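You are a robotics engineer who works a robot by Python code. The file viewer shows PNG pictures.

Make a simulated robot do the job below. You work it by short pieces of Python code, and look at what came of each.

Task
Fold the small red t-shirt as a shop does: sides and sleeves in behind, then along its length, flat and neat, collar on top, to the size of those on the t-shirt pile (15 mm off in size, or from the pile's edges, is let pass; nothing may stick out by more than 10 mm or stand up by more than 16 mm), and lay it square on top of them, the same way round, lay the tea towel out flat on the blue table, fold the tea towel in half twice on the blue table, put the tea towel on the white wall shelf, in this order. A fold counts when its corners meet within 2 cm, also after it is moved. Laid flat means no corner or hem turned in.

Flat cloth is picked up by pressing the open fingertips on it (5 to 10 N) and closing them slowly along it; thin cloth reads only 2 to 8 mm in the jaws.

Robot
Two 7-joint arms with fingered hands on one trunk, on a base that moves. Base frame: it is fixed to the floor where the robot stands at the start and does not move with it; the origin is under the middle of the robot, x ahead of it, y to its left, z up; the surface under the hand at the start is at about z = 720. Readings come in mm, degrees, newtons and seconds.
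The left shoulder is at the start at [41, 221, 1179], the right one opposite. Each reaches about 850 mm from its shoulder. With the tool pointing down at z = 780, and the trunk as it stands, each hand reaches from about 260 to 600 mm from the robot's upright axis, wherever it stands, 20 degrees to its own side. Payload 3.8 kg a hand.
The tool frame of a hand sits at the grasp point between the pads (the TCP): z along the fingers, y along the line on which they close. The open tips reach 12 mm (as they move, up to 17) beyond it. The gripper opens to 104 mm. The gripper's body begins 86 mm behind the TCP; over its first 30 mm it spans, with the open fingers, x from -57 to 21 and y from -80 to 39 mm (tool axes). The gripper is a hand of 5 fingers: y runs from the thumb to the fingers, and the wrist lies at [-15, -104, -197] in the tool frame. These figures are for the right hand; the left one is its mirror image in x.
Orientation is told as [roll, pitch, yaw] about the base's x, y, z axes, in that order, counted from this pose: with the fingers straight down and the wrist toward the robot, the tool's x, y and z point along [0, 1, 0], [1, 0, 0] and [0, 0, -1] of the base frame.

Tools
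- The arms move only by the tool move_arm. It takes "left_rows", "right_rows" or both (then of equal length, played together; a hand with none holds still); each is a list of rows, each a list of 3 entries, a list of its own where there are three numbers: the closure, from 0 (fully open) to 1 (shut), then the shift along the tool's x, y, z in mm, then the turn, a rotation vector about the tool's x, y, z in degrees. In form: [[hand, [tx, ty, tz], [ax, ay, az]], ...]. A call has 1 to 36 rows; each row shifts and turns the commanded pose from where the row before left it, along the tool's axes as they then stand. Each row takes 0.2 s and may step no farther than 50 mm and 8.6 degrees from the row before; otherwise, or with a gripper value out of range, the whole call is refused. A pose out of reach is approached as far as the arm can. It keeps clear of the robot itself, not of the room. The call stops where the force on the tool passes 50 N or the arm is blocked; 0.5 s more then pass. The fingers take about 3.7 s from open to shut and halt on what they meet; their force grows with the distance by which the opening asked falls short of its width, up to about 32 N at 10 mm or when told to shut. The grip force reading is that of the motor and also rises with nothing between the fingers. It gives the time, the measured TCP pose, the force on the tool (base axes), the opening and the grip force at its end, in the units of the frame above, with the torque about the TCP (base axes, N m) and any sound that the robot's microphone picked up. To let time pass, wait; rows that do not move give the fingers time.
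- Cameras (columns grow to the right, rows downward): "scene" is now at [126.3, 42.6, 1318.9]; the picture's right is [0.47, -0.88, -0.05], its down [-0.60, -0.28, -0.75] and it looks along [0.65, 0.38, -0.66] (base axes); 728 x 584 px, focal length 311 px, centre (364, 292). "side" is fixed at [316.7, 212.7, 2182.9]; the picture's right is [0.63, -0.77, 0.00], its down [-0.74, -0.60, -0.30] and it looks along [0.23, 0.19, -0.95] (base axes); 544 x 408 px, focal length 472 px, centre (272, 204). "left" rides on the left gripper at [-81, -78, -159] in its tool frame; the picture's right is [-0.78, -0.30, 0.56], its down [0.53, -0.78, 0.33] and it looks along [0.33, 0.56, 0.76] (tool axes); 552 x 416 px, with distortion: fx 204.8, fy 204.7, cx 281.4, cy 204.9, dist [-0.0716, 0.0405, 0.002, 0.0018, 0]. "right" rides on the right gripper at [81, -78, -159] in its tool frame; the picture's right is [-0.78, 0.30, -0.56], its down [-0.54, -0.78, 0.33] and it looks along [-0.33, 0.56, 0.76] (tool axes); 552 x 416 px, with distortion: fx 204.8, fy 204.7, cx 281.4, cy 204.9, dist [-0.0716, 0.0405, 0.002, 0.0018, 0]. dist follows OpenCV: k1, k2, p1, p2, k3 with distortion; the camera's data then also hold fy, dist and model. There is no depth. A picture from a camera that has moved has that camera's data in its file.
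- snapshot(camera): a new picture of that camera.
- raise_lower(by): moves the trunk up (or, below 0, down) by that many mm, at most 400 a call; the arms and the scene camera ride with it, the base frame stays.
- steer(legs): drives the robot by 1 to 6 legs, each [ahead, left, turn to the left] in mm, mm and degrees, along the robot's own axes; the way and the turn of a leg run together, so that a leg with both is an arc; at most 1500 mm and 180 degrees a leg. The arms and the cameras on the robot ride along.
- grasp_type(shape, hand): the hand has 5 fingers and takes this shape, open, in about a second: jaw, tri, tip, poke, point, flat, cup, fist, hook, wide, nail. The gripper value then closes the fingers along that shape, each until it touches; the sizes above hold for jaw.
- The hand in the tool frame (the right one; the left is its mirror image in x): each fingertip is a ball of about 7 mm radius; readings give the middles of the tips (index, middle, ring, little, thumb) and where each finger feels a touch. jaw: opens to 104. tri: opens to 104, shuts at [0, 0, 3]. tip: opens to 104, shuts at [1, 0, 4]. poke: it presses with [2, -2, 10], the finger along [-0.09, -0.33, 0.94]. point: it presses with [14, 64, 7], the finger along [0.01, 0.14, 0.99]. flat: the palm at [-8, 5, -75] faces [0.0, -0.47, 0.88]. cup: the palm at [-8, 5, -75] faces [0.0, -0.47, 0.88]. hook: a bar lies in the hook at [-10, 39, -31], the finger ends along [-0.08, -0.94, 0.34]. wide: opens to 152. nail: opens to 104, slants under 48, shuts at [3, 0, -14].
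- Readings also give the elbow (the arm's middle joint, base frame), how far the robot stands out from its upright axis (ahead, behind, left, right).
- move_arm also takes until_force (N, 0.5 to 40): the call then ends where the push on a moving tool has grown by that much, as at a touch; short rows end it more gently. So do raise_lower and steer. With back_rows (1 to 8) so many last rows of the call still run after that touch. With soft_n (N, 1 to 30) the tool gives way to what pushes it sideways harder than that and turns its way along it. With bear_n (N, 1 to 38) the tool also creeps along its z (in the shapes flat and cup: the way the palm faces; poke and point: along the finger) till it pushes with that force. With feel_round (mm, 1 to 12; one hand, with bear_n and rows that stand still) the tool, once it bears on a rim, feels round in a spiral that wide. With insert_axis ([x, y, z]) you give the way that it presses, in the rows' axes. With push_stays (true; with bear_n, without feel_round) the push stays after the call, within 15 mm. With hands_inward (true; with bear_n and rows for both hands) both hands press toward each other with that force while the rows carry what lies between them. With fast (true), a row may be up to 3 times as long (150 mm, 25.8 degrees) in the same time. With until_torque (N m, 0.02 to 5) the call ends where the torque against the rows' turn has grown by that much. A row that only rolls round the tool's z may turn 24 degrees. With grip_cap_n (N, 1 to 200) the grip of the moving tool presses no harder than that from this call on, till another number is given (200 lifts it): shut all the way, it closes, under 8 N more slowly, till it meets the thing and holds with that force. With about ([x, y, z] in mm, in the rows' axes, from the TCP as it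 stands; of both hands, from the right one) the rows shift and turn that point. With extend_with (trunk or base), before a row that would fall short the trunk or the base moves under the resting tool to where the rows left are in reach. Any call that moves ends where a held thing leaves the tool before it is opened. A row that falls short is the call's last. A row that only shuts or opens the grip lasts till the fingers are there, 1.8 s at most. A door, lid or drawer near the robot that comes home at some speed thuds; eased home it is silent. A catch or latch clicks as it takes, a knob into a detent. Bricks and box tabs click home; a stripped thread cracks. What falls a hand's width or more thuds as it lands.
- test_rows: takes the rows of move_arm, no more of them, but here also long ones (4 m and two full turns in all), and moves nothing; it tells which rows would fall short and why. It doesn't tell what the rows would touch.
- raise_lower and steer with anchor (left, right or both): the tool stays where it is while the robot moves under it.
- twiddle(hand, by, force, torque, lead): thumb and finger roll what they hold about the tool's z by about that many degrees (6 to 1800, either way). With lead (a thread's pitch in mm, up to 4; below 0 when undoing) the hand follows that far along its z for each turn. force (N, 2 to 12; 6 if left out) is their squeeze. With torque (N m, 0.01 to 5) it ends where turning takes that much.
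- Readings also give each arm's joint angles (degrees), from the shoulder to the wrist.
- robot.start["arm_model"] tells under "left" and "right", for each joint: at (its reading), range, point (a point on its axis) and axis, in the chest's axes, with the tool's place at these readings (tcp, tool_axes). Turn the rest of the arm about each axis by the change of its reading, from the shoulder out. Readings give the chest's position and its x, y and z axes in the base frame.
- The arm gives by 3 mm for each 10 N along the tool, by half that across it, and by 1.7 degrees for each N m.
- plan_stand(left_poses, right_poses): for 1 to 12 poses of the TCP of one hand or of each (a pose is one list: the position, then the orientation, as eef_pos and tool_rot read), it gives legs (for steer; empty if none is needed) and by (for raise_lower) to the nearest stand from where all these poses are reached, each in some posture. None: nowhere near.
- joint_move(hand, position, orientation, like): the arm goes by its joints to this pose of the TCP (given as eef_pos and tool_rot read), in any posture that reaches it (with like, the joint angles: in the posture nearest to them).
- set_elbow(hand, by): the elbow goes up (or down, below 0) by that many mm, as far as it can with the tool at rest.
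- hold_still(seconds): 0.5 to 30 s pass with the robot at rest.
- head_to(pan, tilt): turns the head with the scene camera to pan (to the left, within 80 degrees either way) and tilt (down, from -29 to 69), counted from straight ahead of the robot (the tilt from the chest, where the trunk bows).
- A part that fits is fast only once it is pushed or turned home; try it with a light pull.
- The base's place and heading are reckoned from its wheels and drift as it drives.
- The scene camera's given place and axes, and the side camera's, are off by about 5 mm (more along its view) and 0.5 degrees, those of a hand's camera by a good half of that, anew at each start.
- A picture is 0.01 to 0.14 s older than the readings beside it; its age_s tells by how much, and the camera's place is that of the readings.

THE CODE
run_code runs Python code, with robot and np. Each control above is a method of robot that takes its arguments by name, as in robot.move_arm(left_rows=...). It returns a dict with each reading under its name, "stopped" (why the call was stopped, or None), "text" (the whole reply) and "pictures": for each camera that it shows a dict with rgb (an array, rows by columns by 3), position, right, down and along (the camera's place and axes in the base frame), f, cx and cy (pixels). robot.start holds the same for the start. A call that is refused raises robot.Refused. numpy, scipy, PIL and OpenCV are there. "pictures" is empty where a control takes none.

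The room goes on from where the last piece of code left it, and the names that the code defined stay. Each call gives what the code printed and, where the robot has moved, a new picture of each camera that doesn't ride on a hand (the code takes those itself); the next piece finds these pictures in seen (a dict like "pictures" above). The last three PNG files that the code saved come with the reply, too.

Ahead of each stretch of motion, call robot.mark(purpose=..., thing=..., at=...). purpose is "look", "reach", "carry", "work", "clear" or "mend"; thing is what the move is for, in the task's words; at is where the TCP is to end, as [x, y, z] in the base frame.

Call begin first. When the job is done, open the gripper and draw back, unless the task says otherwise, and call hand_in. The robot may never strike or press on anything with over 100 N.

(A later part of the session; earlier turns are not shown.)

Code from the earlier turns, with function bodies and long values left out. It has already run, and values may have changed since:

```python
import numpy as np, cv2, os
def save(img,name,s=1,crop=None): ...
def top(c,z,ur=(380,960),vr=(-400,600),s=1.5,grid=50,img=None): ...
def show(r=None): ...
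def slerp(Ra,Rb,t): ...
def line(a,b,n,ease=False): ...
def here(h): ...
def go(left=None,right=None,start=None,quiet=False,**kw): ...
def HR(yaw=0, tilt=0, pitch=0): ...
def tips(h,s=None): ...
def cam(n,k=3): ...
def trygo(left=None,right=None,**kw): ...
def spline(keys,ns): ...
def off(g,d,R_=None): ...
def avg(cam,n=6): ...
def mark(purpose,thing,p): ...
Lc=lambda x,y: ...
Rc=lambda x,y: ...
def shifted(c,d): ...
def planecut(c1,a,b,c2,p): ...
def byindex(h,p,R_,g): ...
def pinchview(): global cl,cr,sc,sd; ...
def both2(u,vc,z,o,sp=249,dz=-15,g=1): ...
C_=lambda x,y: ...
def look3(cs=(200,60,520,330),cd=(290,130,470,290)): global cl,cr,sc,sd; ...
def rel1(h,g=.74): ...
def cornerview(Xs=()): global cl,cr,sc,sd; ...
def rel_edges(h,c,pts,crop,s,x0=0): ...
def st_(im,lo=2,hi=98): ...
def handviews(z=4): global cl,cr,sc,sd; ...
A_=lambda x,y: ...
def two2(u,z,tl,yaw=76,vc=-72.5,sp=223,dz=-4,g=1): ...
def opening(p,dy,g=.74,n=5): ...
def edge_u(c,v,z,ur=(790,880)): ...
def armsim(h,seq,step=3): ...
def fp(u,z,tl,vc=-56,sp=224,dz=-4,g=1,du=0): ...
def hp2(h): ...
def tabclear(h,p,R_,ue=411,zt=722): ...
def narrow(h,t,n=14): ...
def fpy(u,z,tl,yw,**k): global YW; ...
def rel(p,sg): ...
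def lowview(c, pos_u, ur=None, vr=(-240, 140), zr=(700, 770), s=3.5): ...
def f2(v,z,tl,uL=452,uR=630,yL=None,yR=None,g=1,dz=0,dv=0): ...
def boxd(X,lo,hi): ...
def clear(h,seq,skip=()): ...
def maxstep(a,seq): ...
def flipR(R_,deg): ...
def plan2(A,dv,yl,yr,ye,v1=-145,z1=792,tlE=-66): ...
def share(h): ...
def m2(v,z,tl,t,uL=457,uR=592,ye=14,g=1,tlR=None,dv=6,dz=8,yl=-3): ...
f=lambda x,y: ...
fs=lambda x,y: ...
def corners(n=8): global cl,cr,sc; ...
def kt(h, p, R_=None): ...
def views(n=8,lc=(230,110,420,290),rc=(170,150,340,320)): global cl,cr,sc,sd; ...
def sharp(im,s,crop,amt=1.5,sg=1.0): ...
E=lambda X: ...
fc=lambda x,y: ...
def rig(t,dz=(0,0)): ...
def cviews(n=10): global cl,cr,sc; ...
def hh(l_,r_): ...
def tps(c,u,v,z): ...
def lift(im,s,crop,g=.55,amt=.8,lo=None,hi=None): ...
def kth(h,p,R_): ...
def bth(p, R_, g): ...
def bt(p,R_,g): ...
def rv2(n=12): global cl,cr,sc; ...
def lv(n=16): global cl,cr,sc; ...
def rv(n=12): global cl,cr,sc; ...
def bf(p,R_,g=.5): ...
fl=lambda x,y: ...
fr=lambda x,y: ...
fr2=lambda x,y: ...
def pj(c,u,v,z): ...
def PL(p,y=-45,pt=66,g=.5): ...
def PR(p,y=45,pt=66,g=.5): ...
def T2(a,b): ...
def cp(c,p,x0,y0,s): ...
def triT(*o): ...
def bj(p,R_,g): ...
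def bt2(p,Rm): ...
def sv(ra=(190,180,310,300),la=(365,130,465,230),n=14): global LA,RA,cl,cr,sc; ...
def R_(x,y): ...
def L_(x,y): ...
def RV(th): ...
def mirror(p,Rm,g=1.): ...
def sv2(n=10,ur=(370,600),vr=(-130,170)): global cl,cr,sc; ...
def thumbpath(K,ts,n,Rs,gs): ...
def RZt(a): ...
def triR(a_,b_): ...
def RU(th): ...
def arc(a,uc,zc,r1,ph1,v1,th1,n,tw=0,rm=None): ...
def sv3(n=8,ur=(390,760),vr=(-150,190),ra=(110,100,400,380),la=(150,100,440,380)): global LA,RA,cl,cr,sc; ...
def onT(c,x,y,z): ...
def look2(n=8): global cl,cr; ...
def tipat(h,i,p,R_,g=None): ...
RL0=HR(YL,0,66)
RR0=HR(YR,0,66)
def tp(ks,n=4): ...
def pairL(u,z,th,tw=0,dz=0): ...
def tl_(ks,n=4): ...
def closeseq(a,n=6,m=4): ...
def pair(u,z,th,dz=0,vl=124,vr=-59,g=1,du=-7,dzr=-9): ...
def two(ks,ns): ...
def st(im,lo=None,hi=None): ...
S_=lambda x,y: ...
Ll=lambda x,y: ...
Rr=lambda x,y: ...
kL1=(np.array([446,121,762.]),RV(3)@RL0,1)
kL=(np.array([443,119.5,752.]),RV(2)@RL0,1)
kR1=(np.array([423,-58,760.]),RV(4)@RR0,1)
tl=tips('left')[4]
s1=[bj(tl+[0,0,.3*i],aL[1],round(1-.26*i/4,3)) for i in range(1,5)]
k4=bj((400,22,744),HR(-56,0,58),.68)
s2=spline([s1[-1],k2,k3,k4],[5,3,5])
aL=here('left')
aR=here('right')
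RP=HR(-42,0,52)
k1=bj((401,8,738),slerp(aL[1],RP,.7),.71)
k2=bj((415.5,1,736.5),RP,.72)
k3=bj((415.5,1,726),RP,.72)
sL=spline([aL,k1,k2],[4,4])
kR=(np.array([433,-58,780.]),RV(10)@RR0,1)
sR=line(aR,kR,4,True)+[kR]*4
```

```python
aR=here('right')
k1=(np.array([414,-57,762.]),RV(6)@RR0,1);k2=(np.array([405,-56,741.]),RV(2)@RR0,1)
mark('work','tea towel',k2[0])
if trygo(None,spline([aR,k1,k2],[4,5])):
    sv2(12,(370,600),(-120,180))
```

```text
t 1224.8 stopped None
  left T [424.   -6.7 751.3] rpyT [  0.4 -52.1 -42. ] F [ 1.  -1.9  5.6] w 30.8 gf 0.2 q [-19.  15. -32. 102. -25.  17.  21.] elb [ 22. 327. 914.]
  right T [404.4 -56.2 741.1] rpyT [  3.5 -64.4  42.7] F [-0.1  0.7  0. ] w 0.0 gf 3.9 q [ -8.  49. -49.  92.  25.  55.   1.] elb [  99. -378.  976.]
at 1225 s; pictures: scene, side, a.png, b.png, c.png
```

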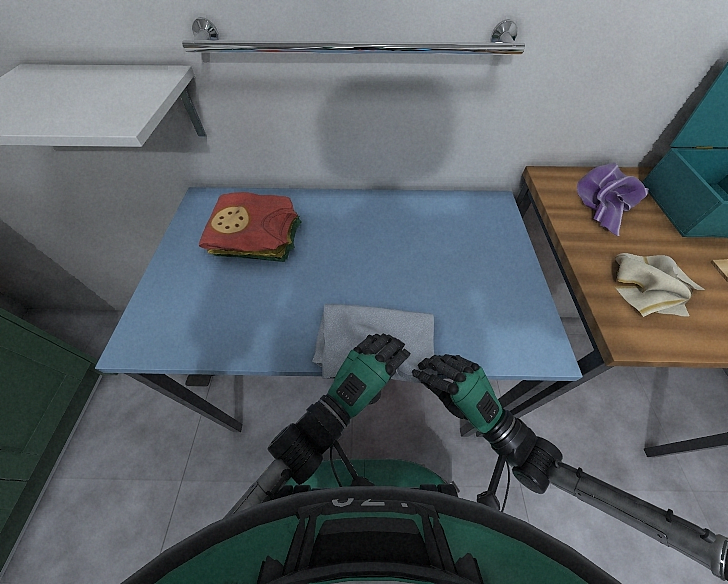

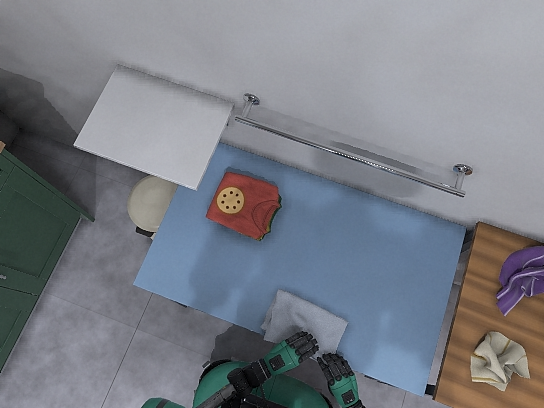

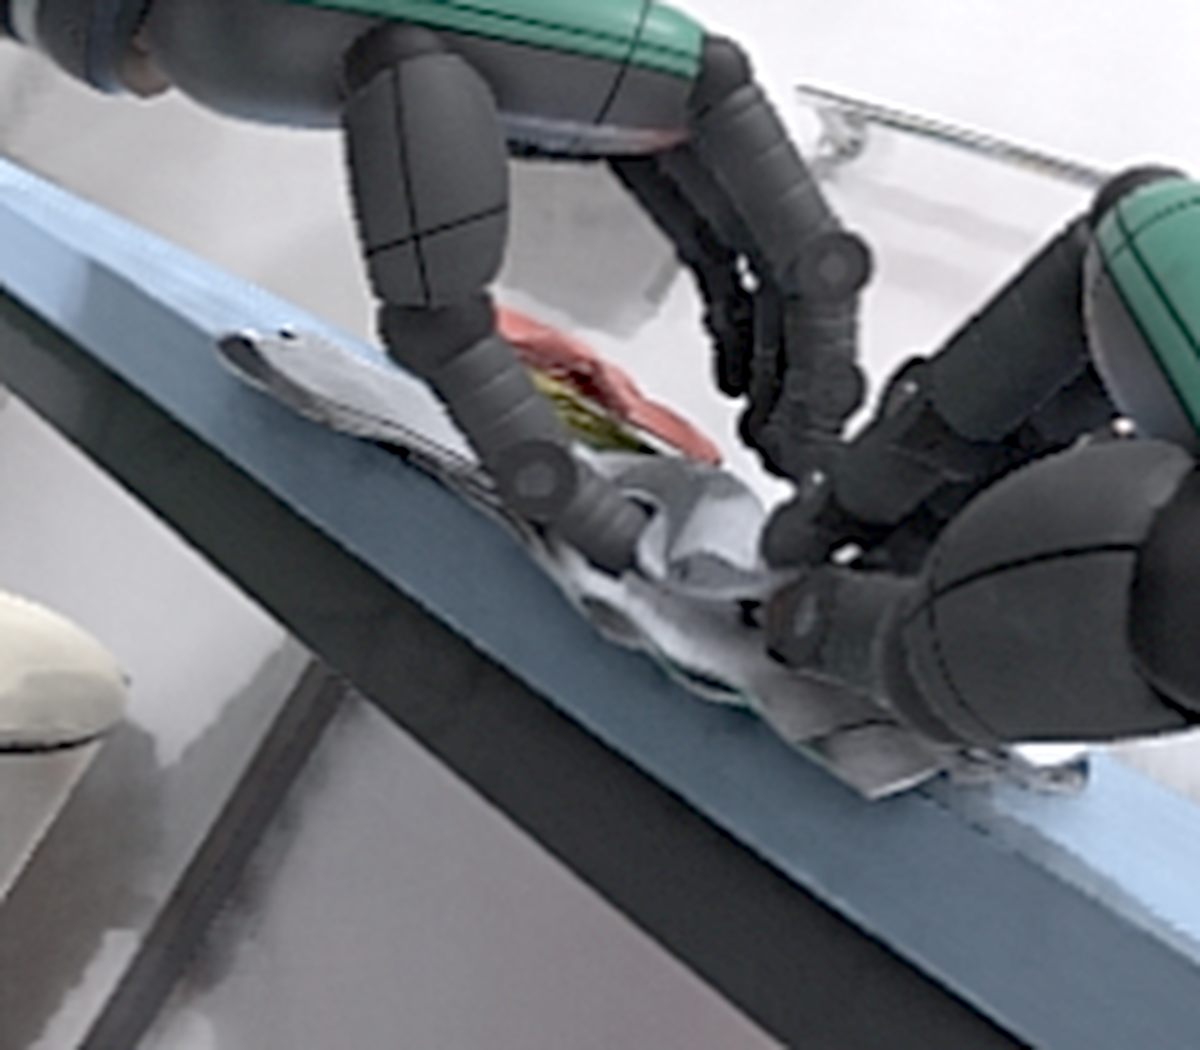

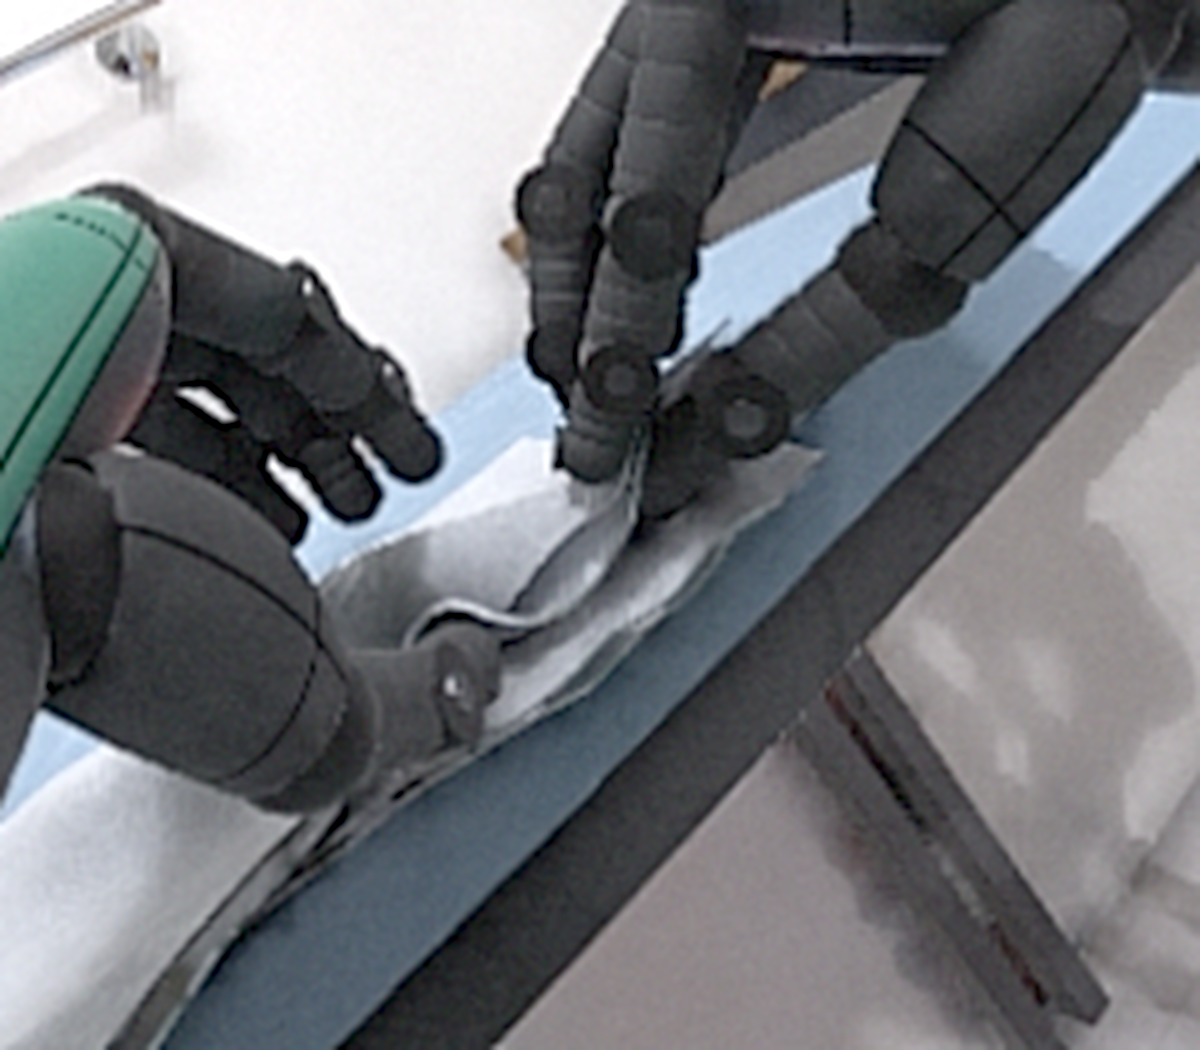

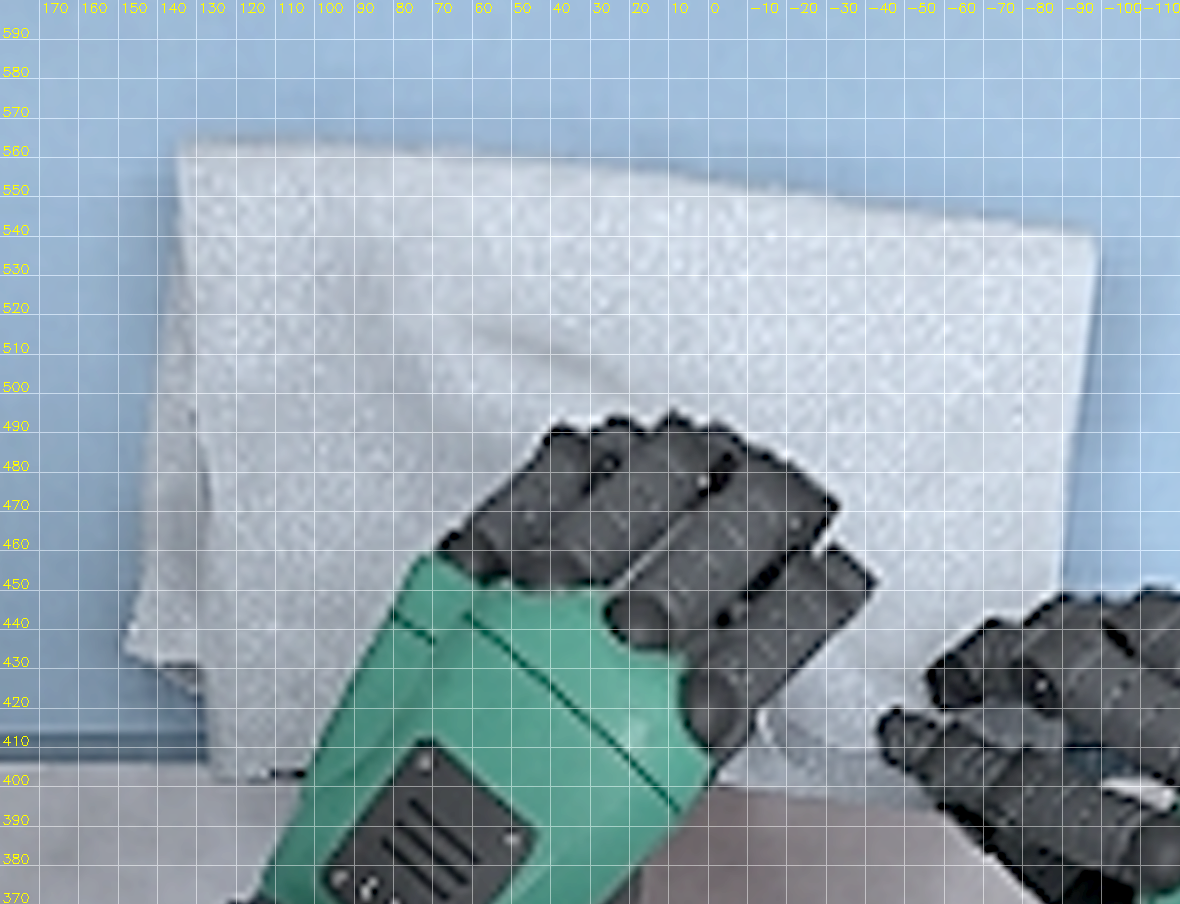

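```python
aL=here('left');aR=here('right');tl=tips('left')[4]
K=[aL,bj(tl+[-2,1,3.5],RP,.72),bj((392,14,738),HR(-52,0,54),.72),bj((386,60,745),HR(-58,0,60),.68),bj((378,118,722),HR(-54,0,65),.6)]
sL=spline(K,[2,4,4,5]);print(maxstep(aL,sL))
mark('reach','tea towel',sL[-1][0])
if trygo(sL,None):
    print(tips('right').round(1))
    sv2(12,(370,600),(-120,180))
```

```text
(np.float64(15.1), np.float64(2.5))
t 1228.1 stopped None
  left T [383.7 110.6 746.6] rpyT [ -0.2 -64.7 -54.1] F [ 0.8 -2.3  1.1] w 40.2 gf 0.1 q [-19.  33. -27.  93. -14.  52.  27.] elb [ 39. 418. 944.]
  right T [404.6 -56.2 741.1] rpyT [  3.6 -64.4  42.6] F [-0.8  0.4  0.3] w 0.0 gf 3.7 q [ -8.  49. -49.  92.  26.  55.   1.] elb [  99. -378.  976.]
[[402.6 -47.8 741.4]
 [415.4 -60.5 742.4]
 [425.2 -75.1 739.6]
 [429.  -94.2 747.2]
 [404.7 -57.1 730.5]]
at 1228 s; pictures: scene, side, a.png, b.png, c.png
```

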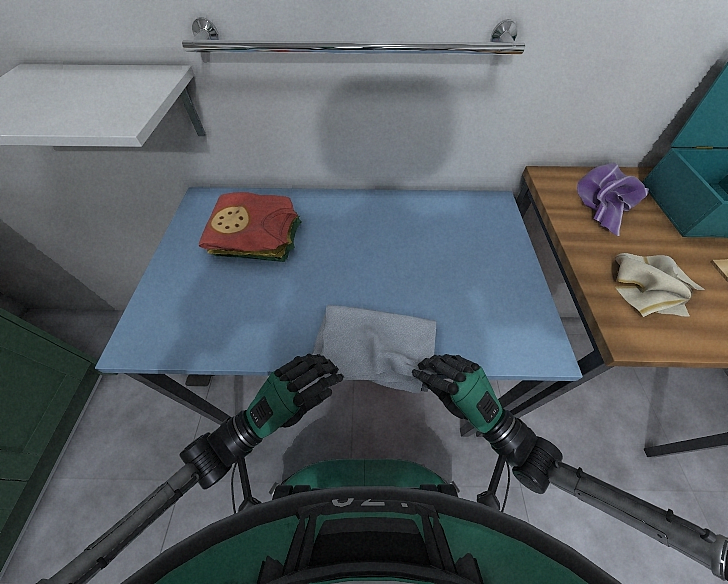

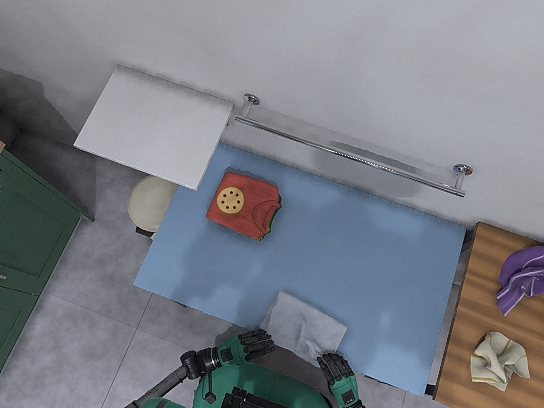

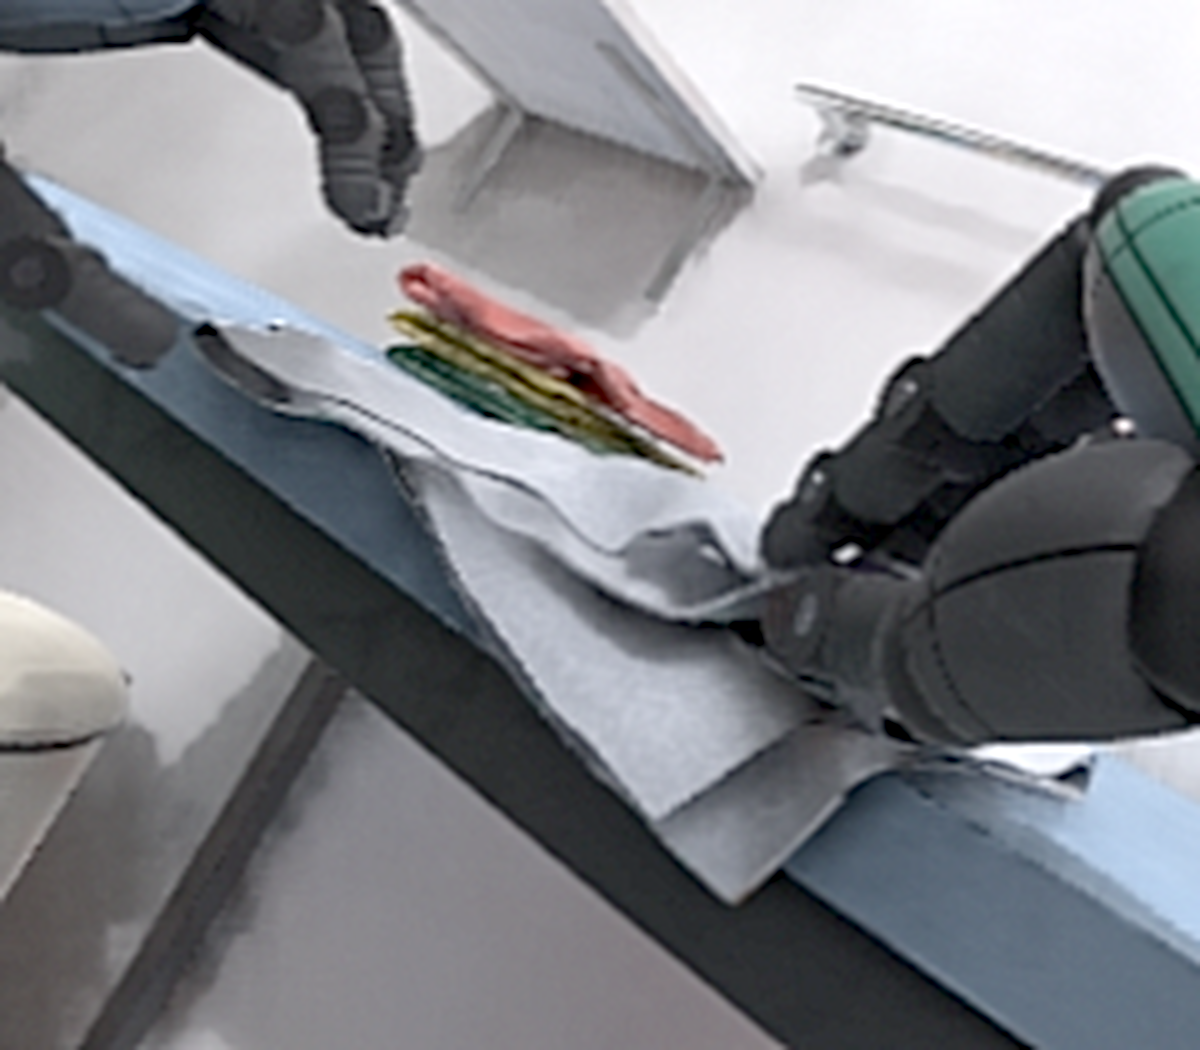

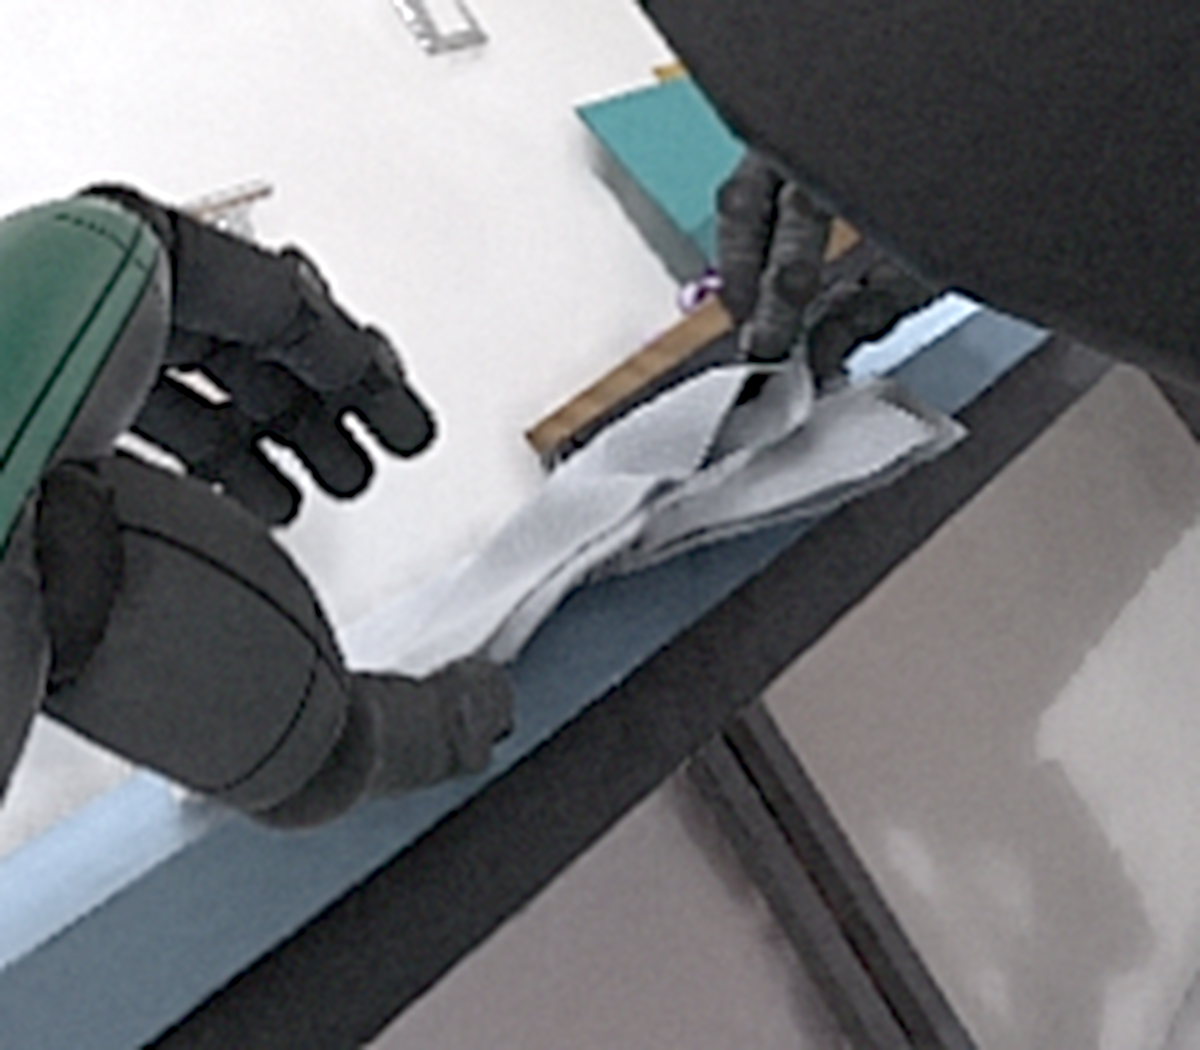

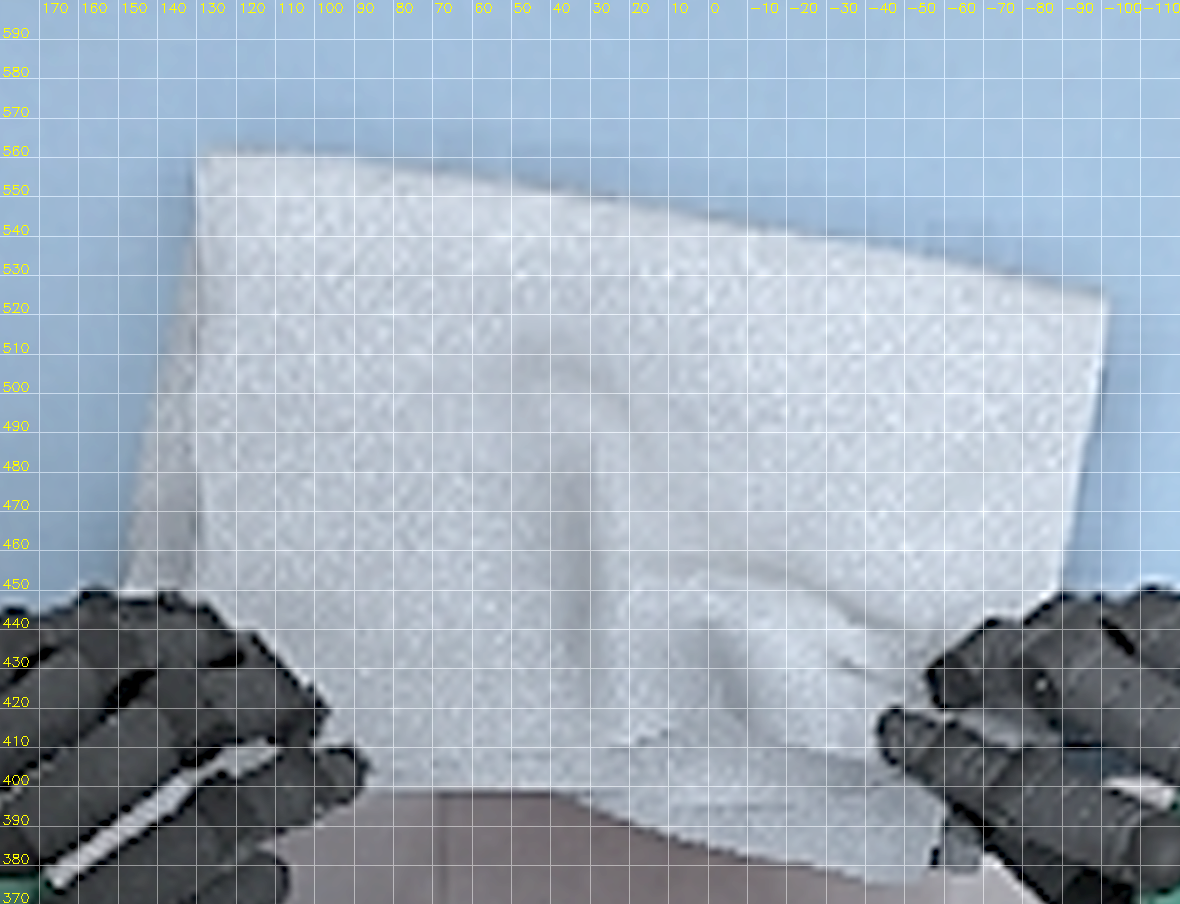

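```python
aR=here('right');Rp2=RV(6)@RR0
k1=tipat('right',4,(410,-57,729),Rp2);k2=tipat('right',4,(410,-57,718),Rp2)
mark('mend','tea towel',k1[0]+[38,-12,-6])
go(None,line(aR,k1,3,True),quiet=True)
go(None,line(here('right'),k2,8),until_force=2.5)
print(tips('right')[4].round(1))
a=here('right')
if trygo(None,line(a,off(a,(38,-11,-.3)),10,True)):
    print(tips('right')[4].round(1))
    sv2(10,(370,600),(-120,180))
```

```text
t 1230.8 stopped stopped in row 6 (right hand): the force on the tool changed by as much as was asked; the commanded pose now lies on the row's line, as far along as the tool got
  left T [383.7 110.2 746.7] rpyT [ -0.3 -64.6 -54. ] F [ 0.9 -2.1  0.9] w 40.2 gf 0.1 q [-19.  33. -27.  93. -14.  52.  27.] elb [ 39. 418. 944.]
  right T [410.5 -56.  734.8] rpyT [  8.8 -61.8  38.4] F [-0.6  0.1  0.9] w 0.0 gf 3.7 q [ -6.  49. -50.  92.  26.  52.   4.] elb [ 103. -379.  977.]
[409.2 -56.9 724.3]
t 1233.2 stopped None
  left T [383.6 110.2 746.6] rpyT [ -0.3 -64.6 -54. ] F [ 0.9 -2.2  1.1] w 40.2 gf 0.1 q [-19.  33. -27.  93. -14.  52.  27.] elb [ 39. 418. 944.]
  right T [448.9 -66.9 734.8] rpyT [  8.9 -61.8  38.2] F [-1.1  0.5  2.5] w 0.0 gf 4.3 q [ -1.  48. -50.  88.  25.  51.   9.] elb [ 123. -374.  972.]
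[447.6 -67.7 724.3]
at 1233 s; pictures: scene, side, a.png, b.png, c.png
```

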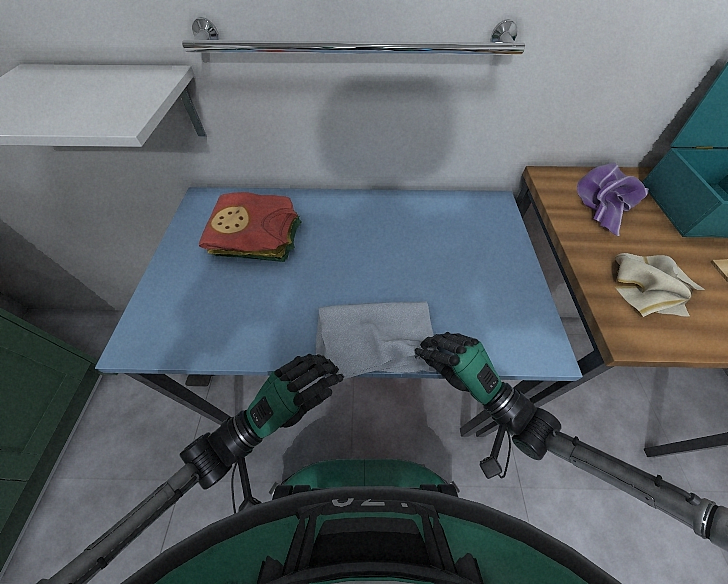

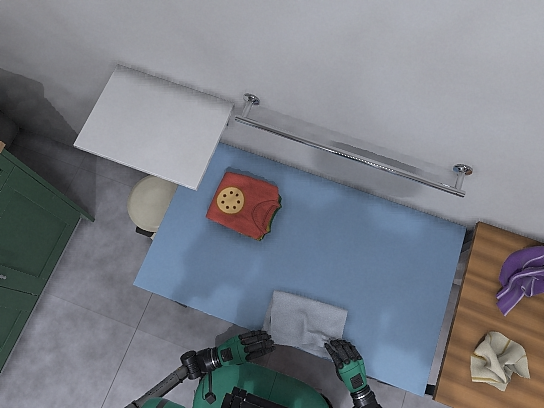

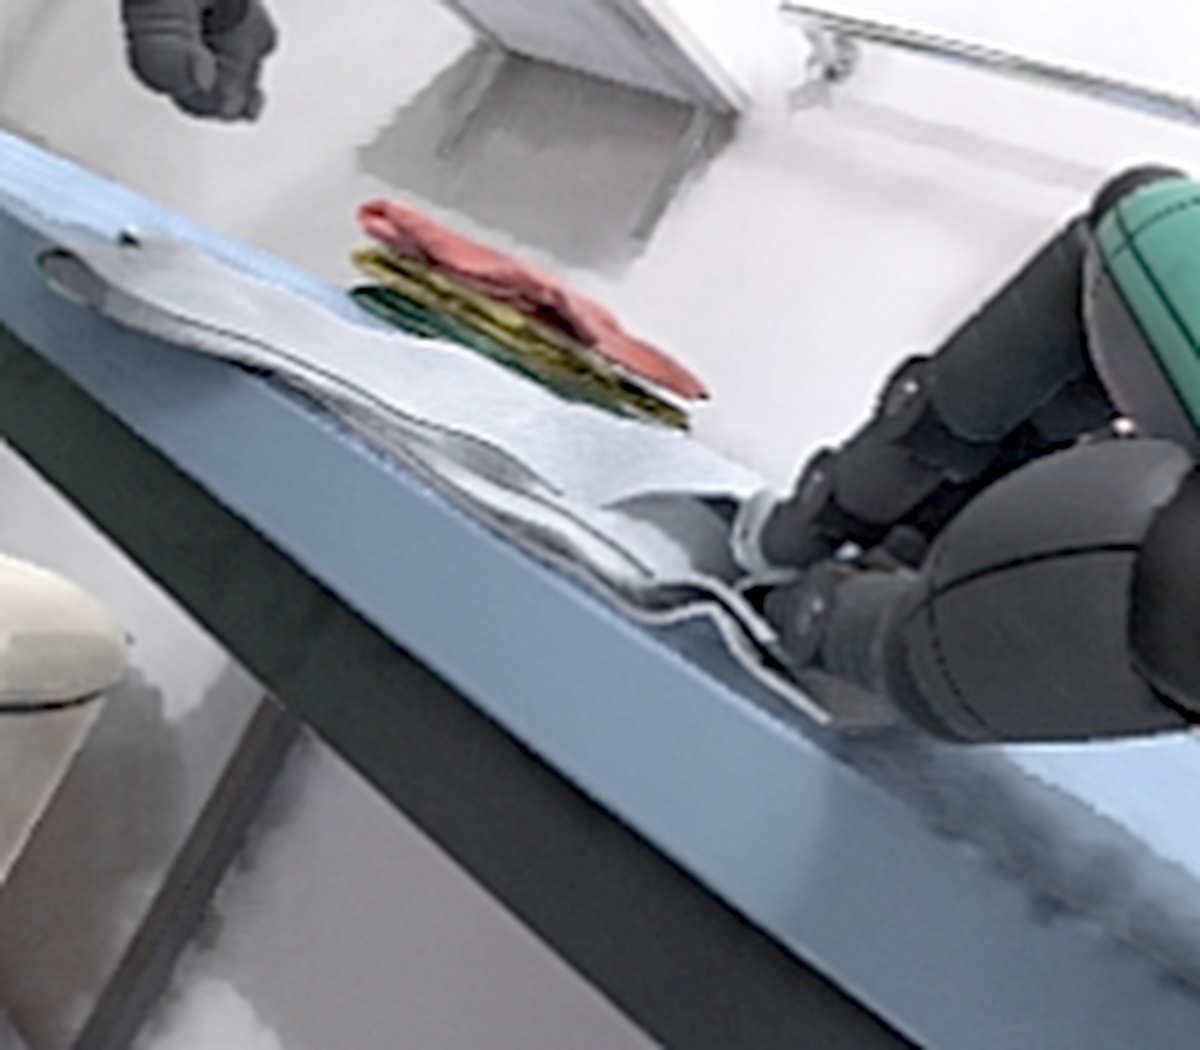

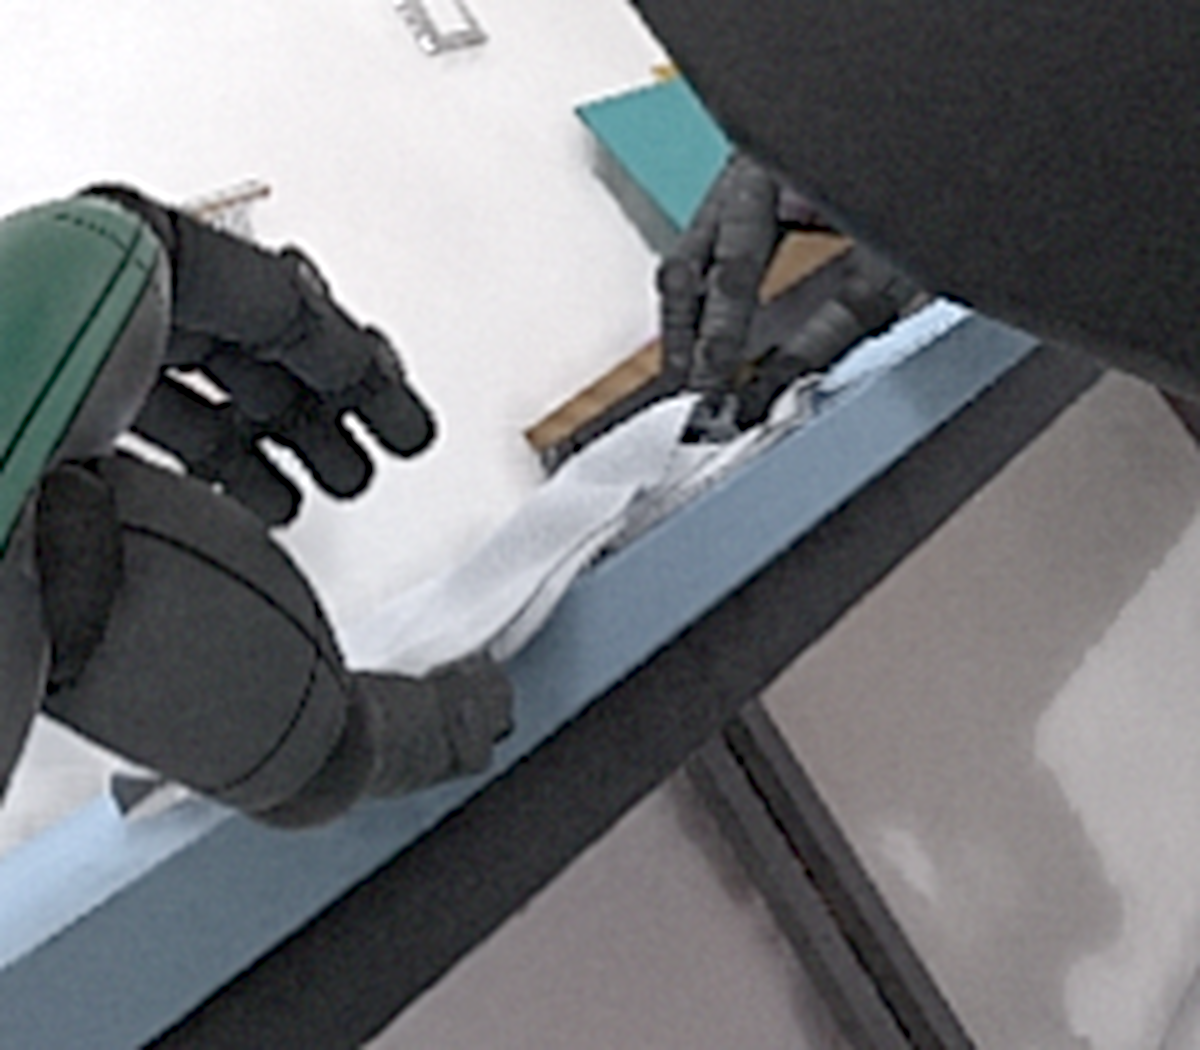

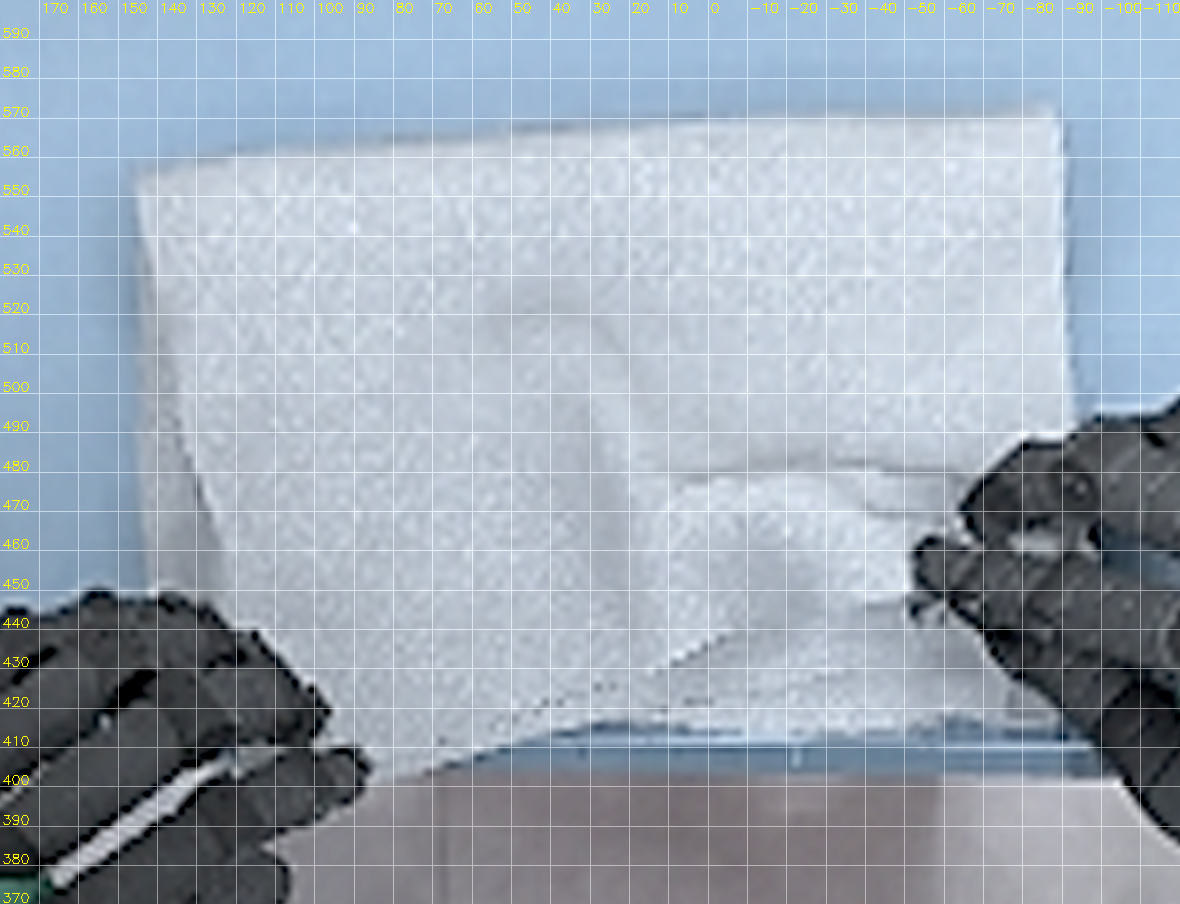

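```python
import linecache
show();print(tips('left').round(1));print(tips('right').round(1));sv3(10,(370,600),(-130,180))
```

```text
t 1233.2 stopped None
  left T [383.6 110.2 746.6] rpyT [ -0.3 -64.6 -54. ] F [ 0.9 -2.2  1.1] w 40.2 gf 0.1 q [-19.  33. -27.  93. -14.  52.  27.] elb [ 39. 418. 944.]
  right T [448.9 -66.9 734.8] rpyT [  8.9 -61.8  38.2] F [-1.1  0.5  2.5] w 0.0 gf 4.3 q [ -1.  48. -50.  88.  25.  51.   9.] elb [ 123. -374.  972.]
[[387.1  93.8 769.9]
 [401.4 103.9 771.1]
 [413.9 116.9 771.5]
 [420.  133.2 779.5]
 [377.5 118.3 718.1]]
[[ 446.8  -59.2  736.4]
 [ 461.   -71.9  734.7]
 [ 469.5  -85.7  732. ]
 [ 473.9 -104.8  739.3]
 [ 447.6  -67.7  724.3]]
at 1233 s; pictures: a.png, b.png, c.png
```

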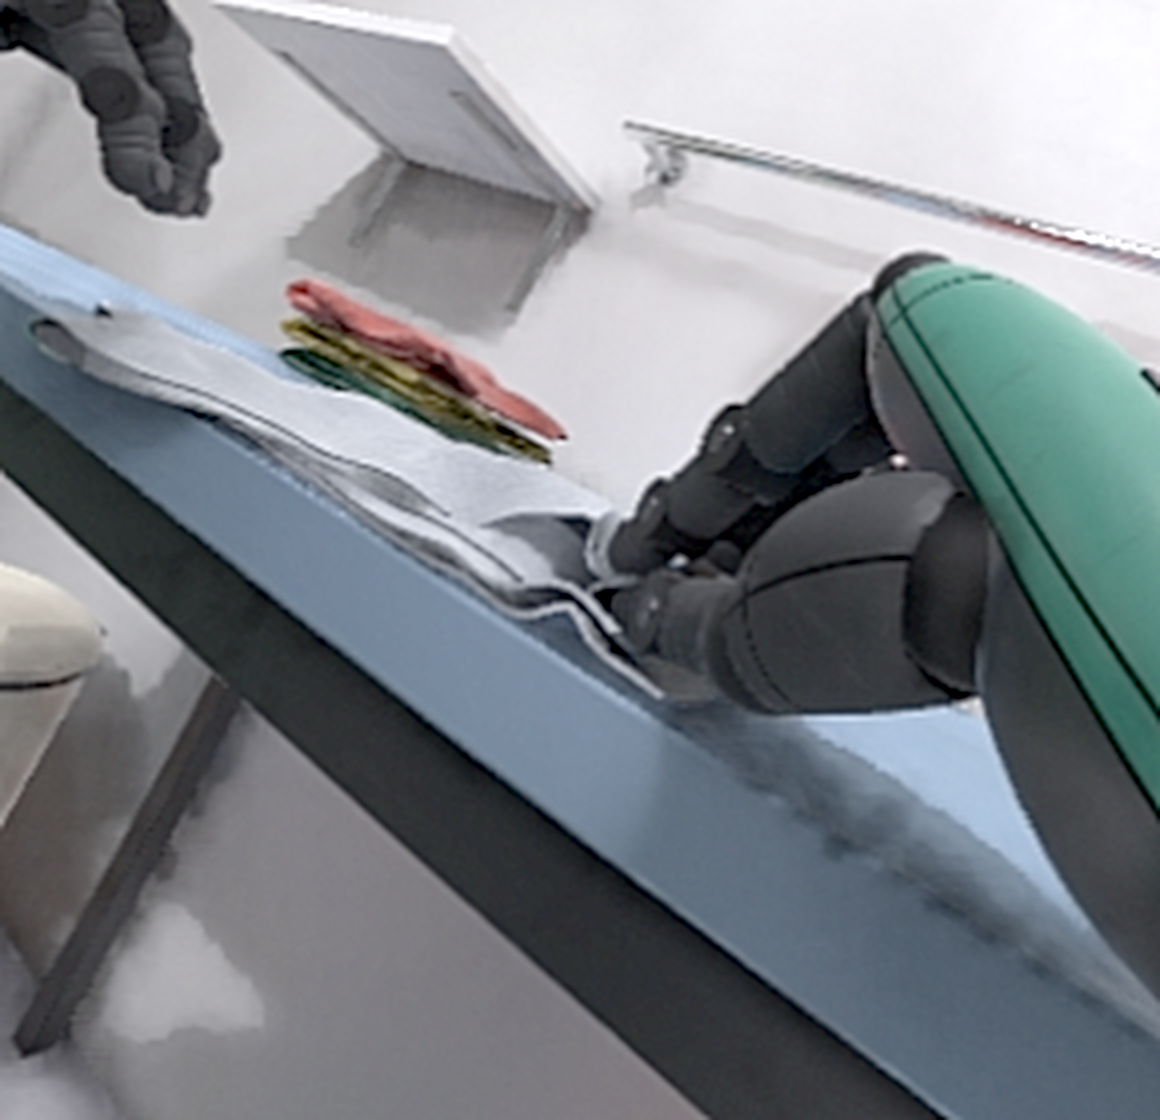

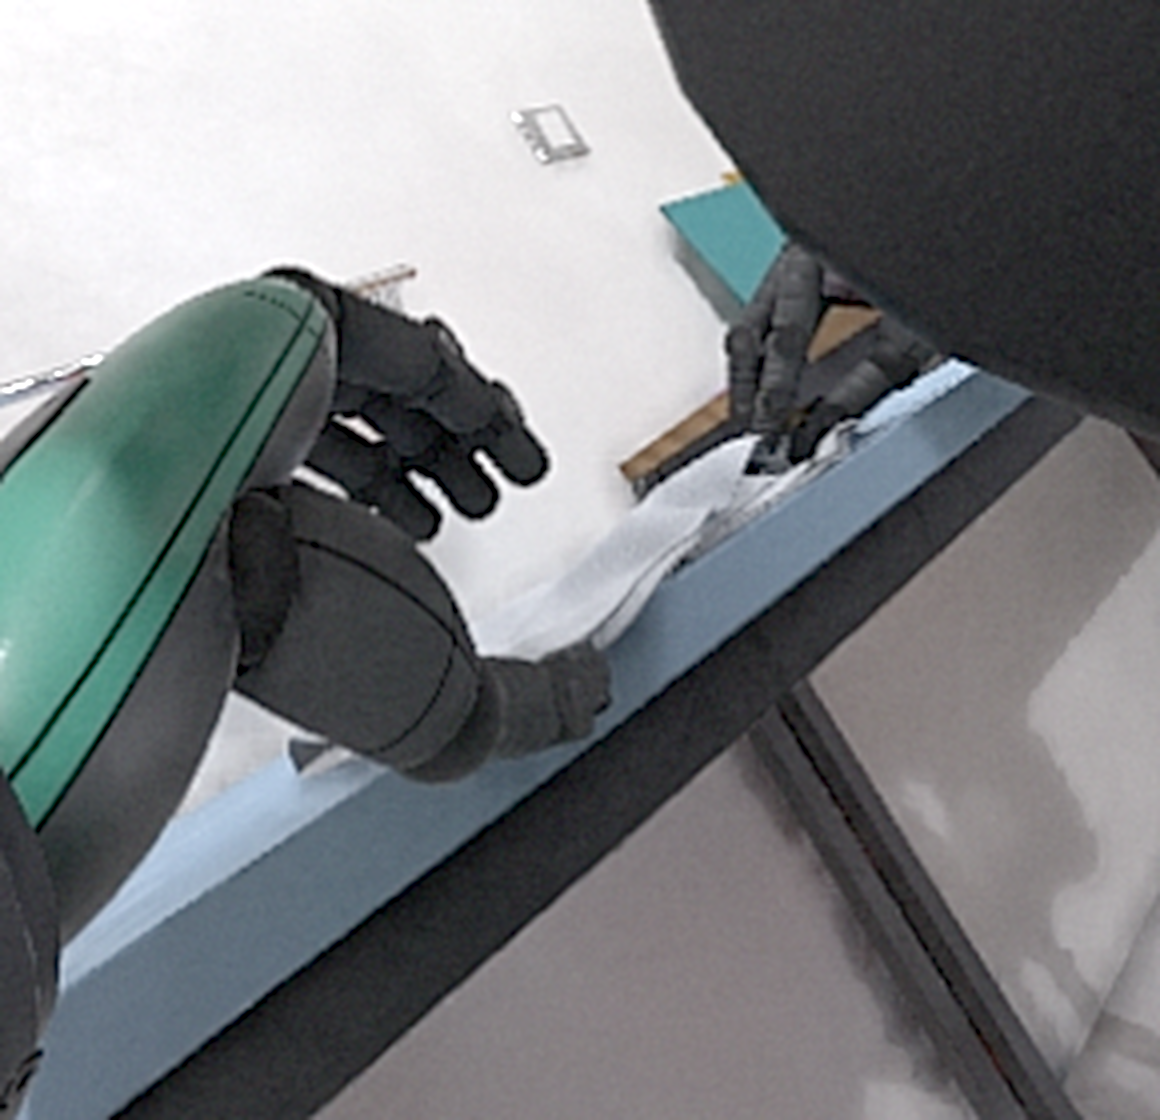

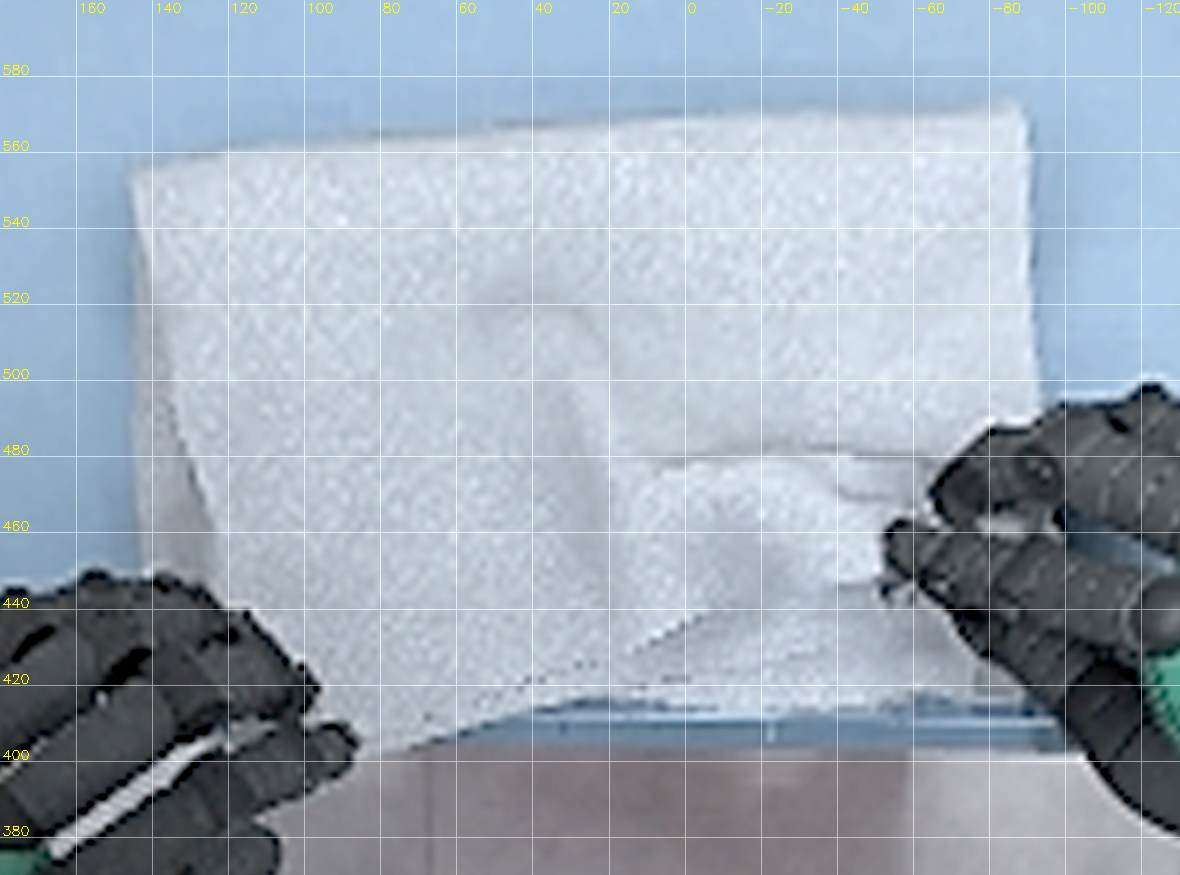

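```python
cr=avg('right',24);cl=avg('left',24);sc=cam('scene',24)
RA=(180,195,300,290);LA=(285,185,385,275)
save(lift(cr['rgb'],10,RA,.8,.8),'a.png');save(lift(cl['rgb'],11,LA,.8,.8),'b.png')
im=top(sc,724,(390,500),(-110,60),7,10);save(lift(im,1,(0,0,im.shape[1],im.shape[0]),1.3,0),'c.png')
```

```text
at 1233 s; pictures: a.png, b.png, c.png
```

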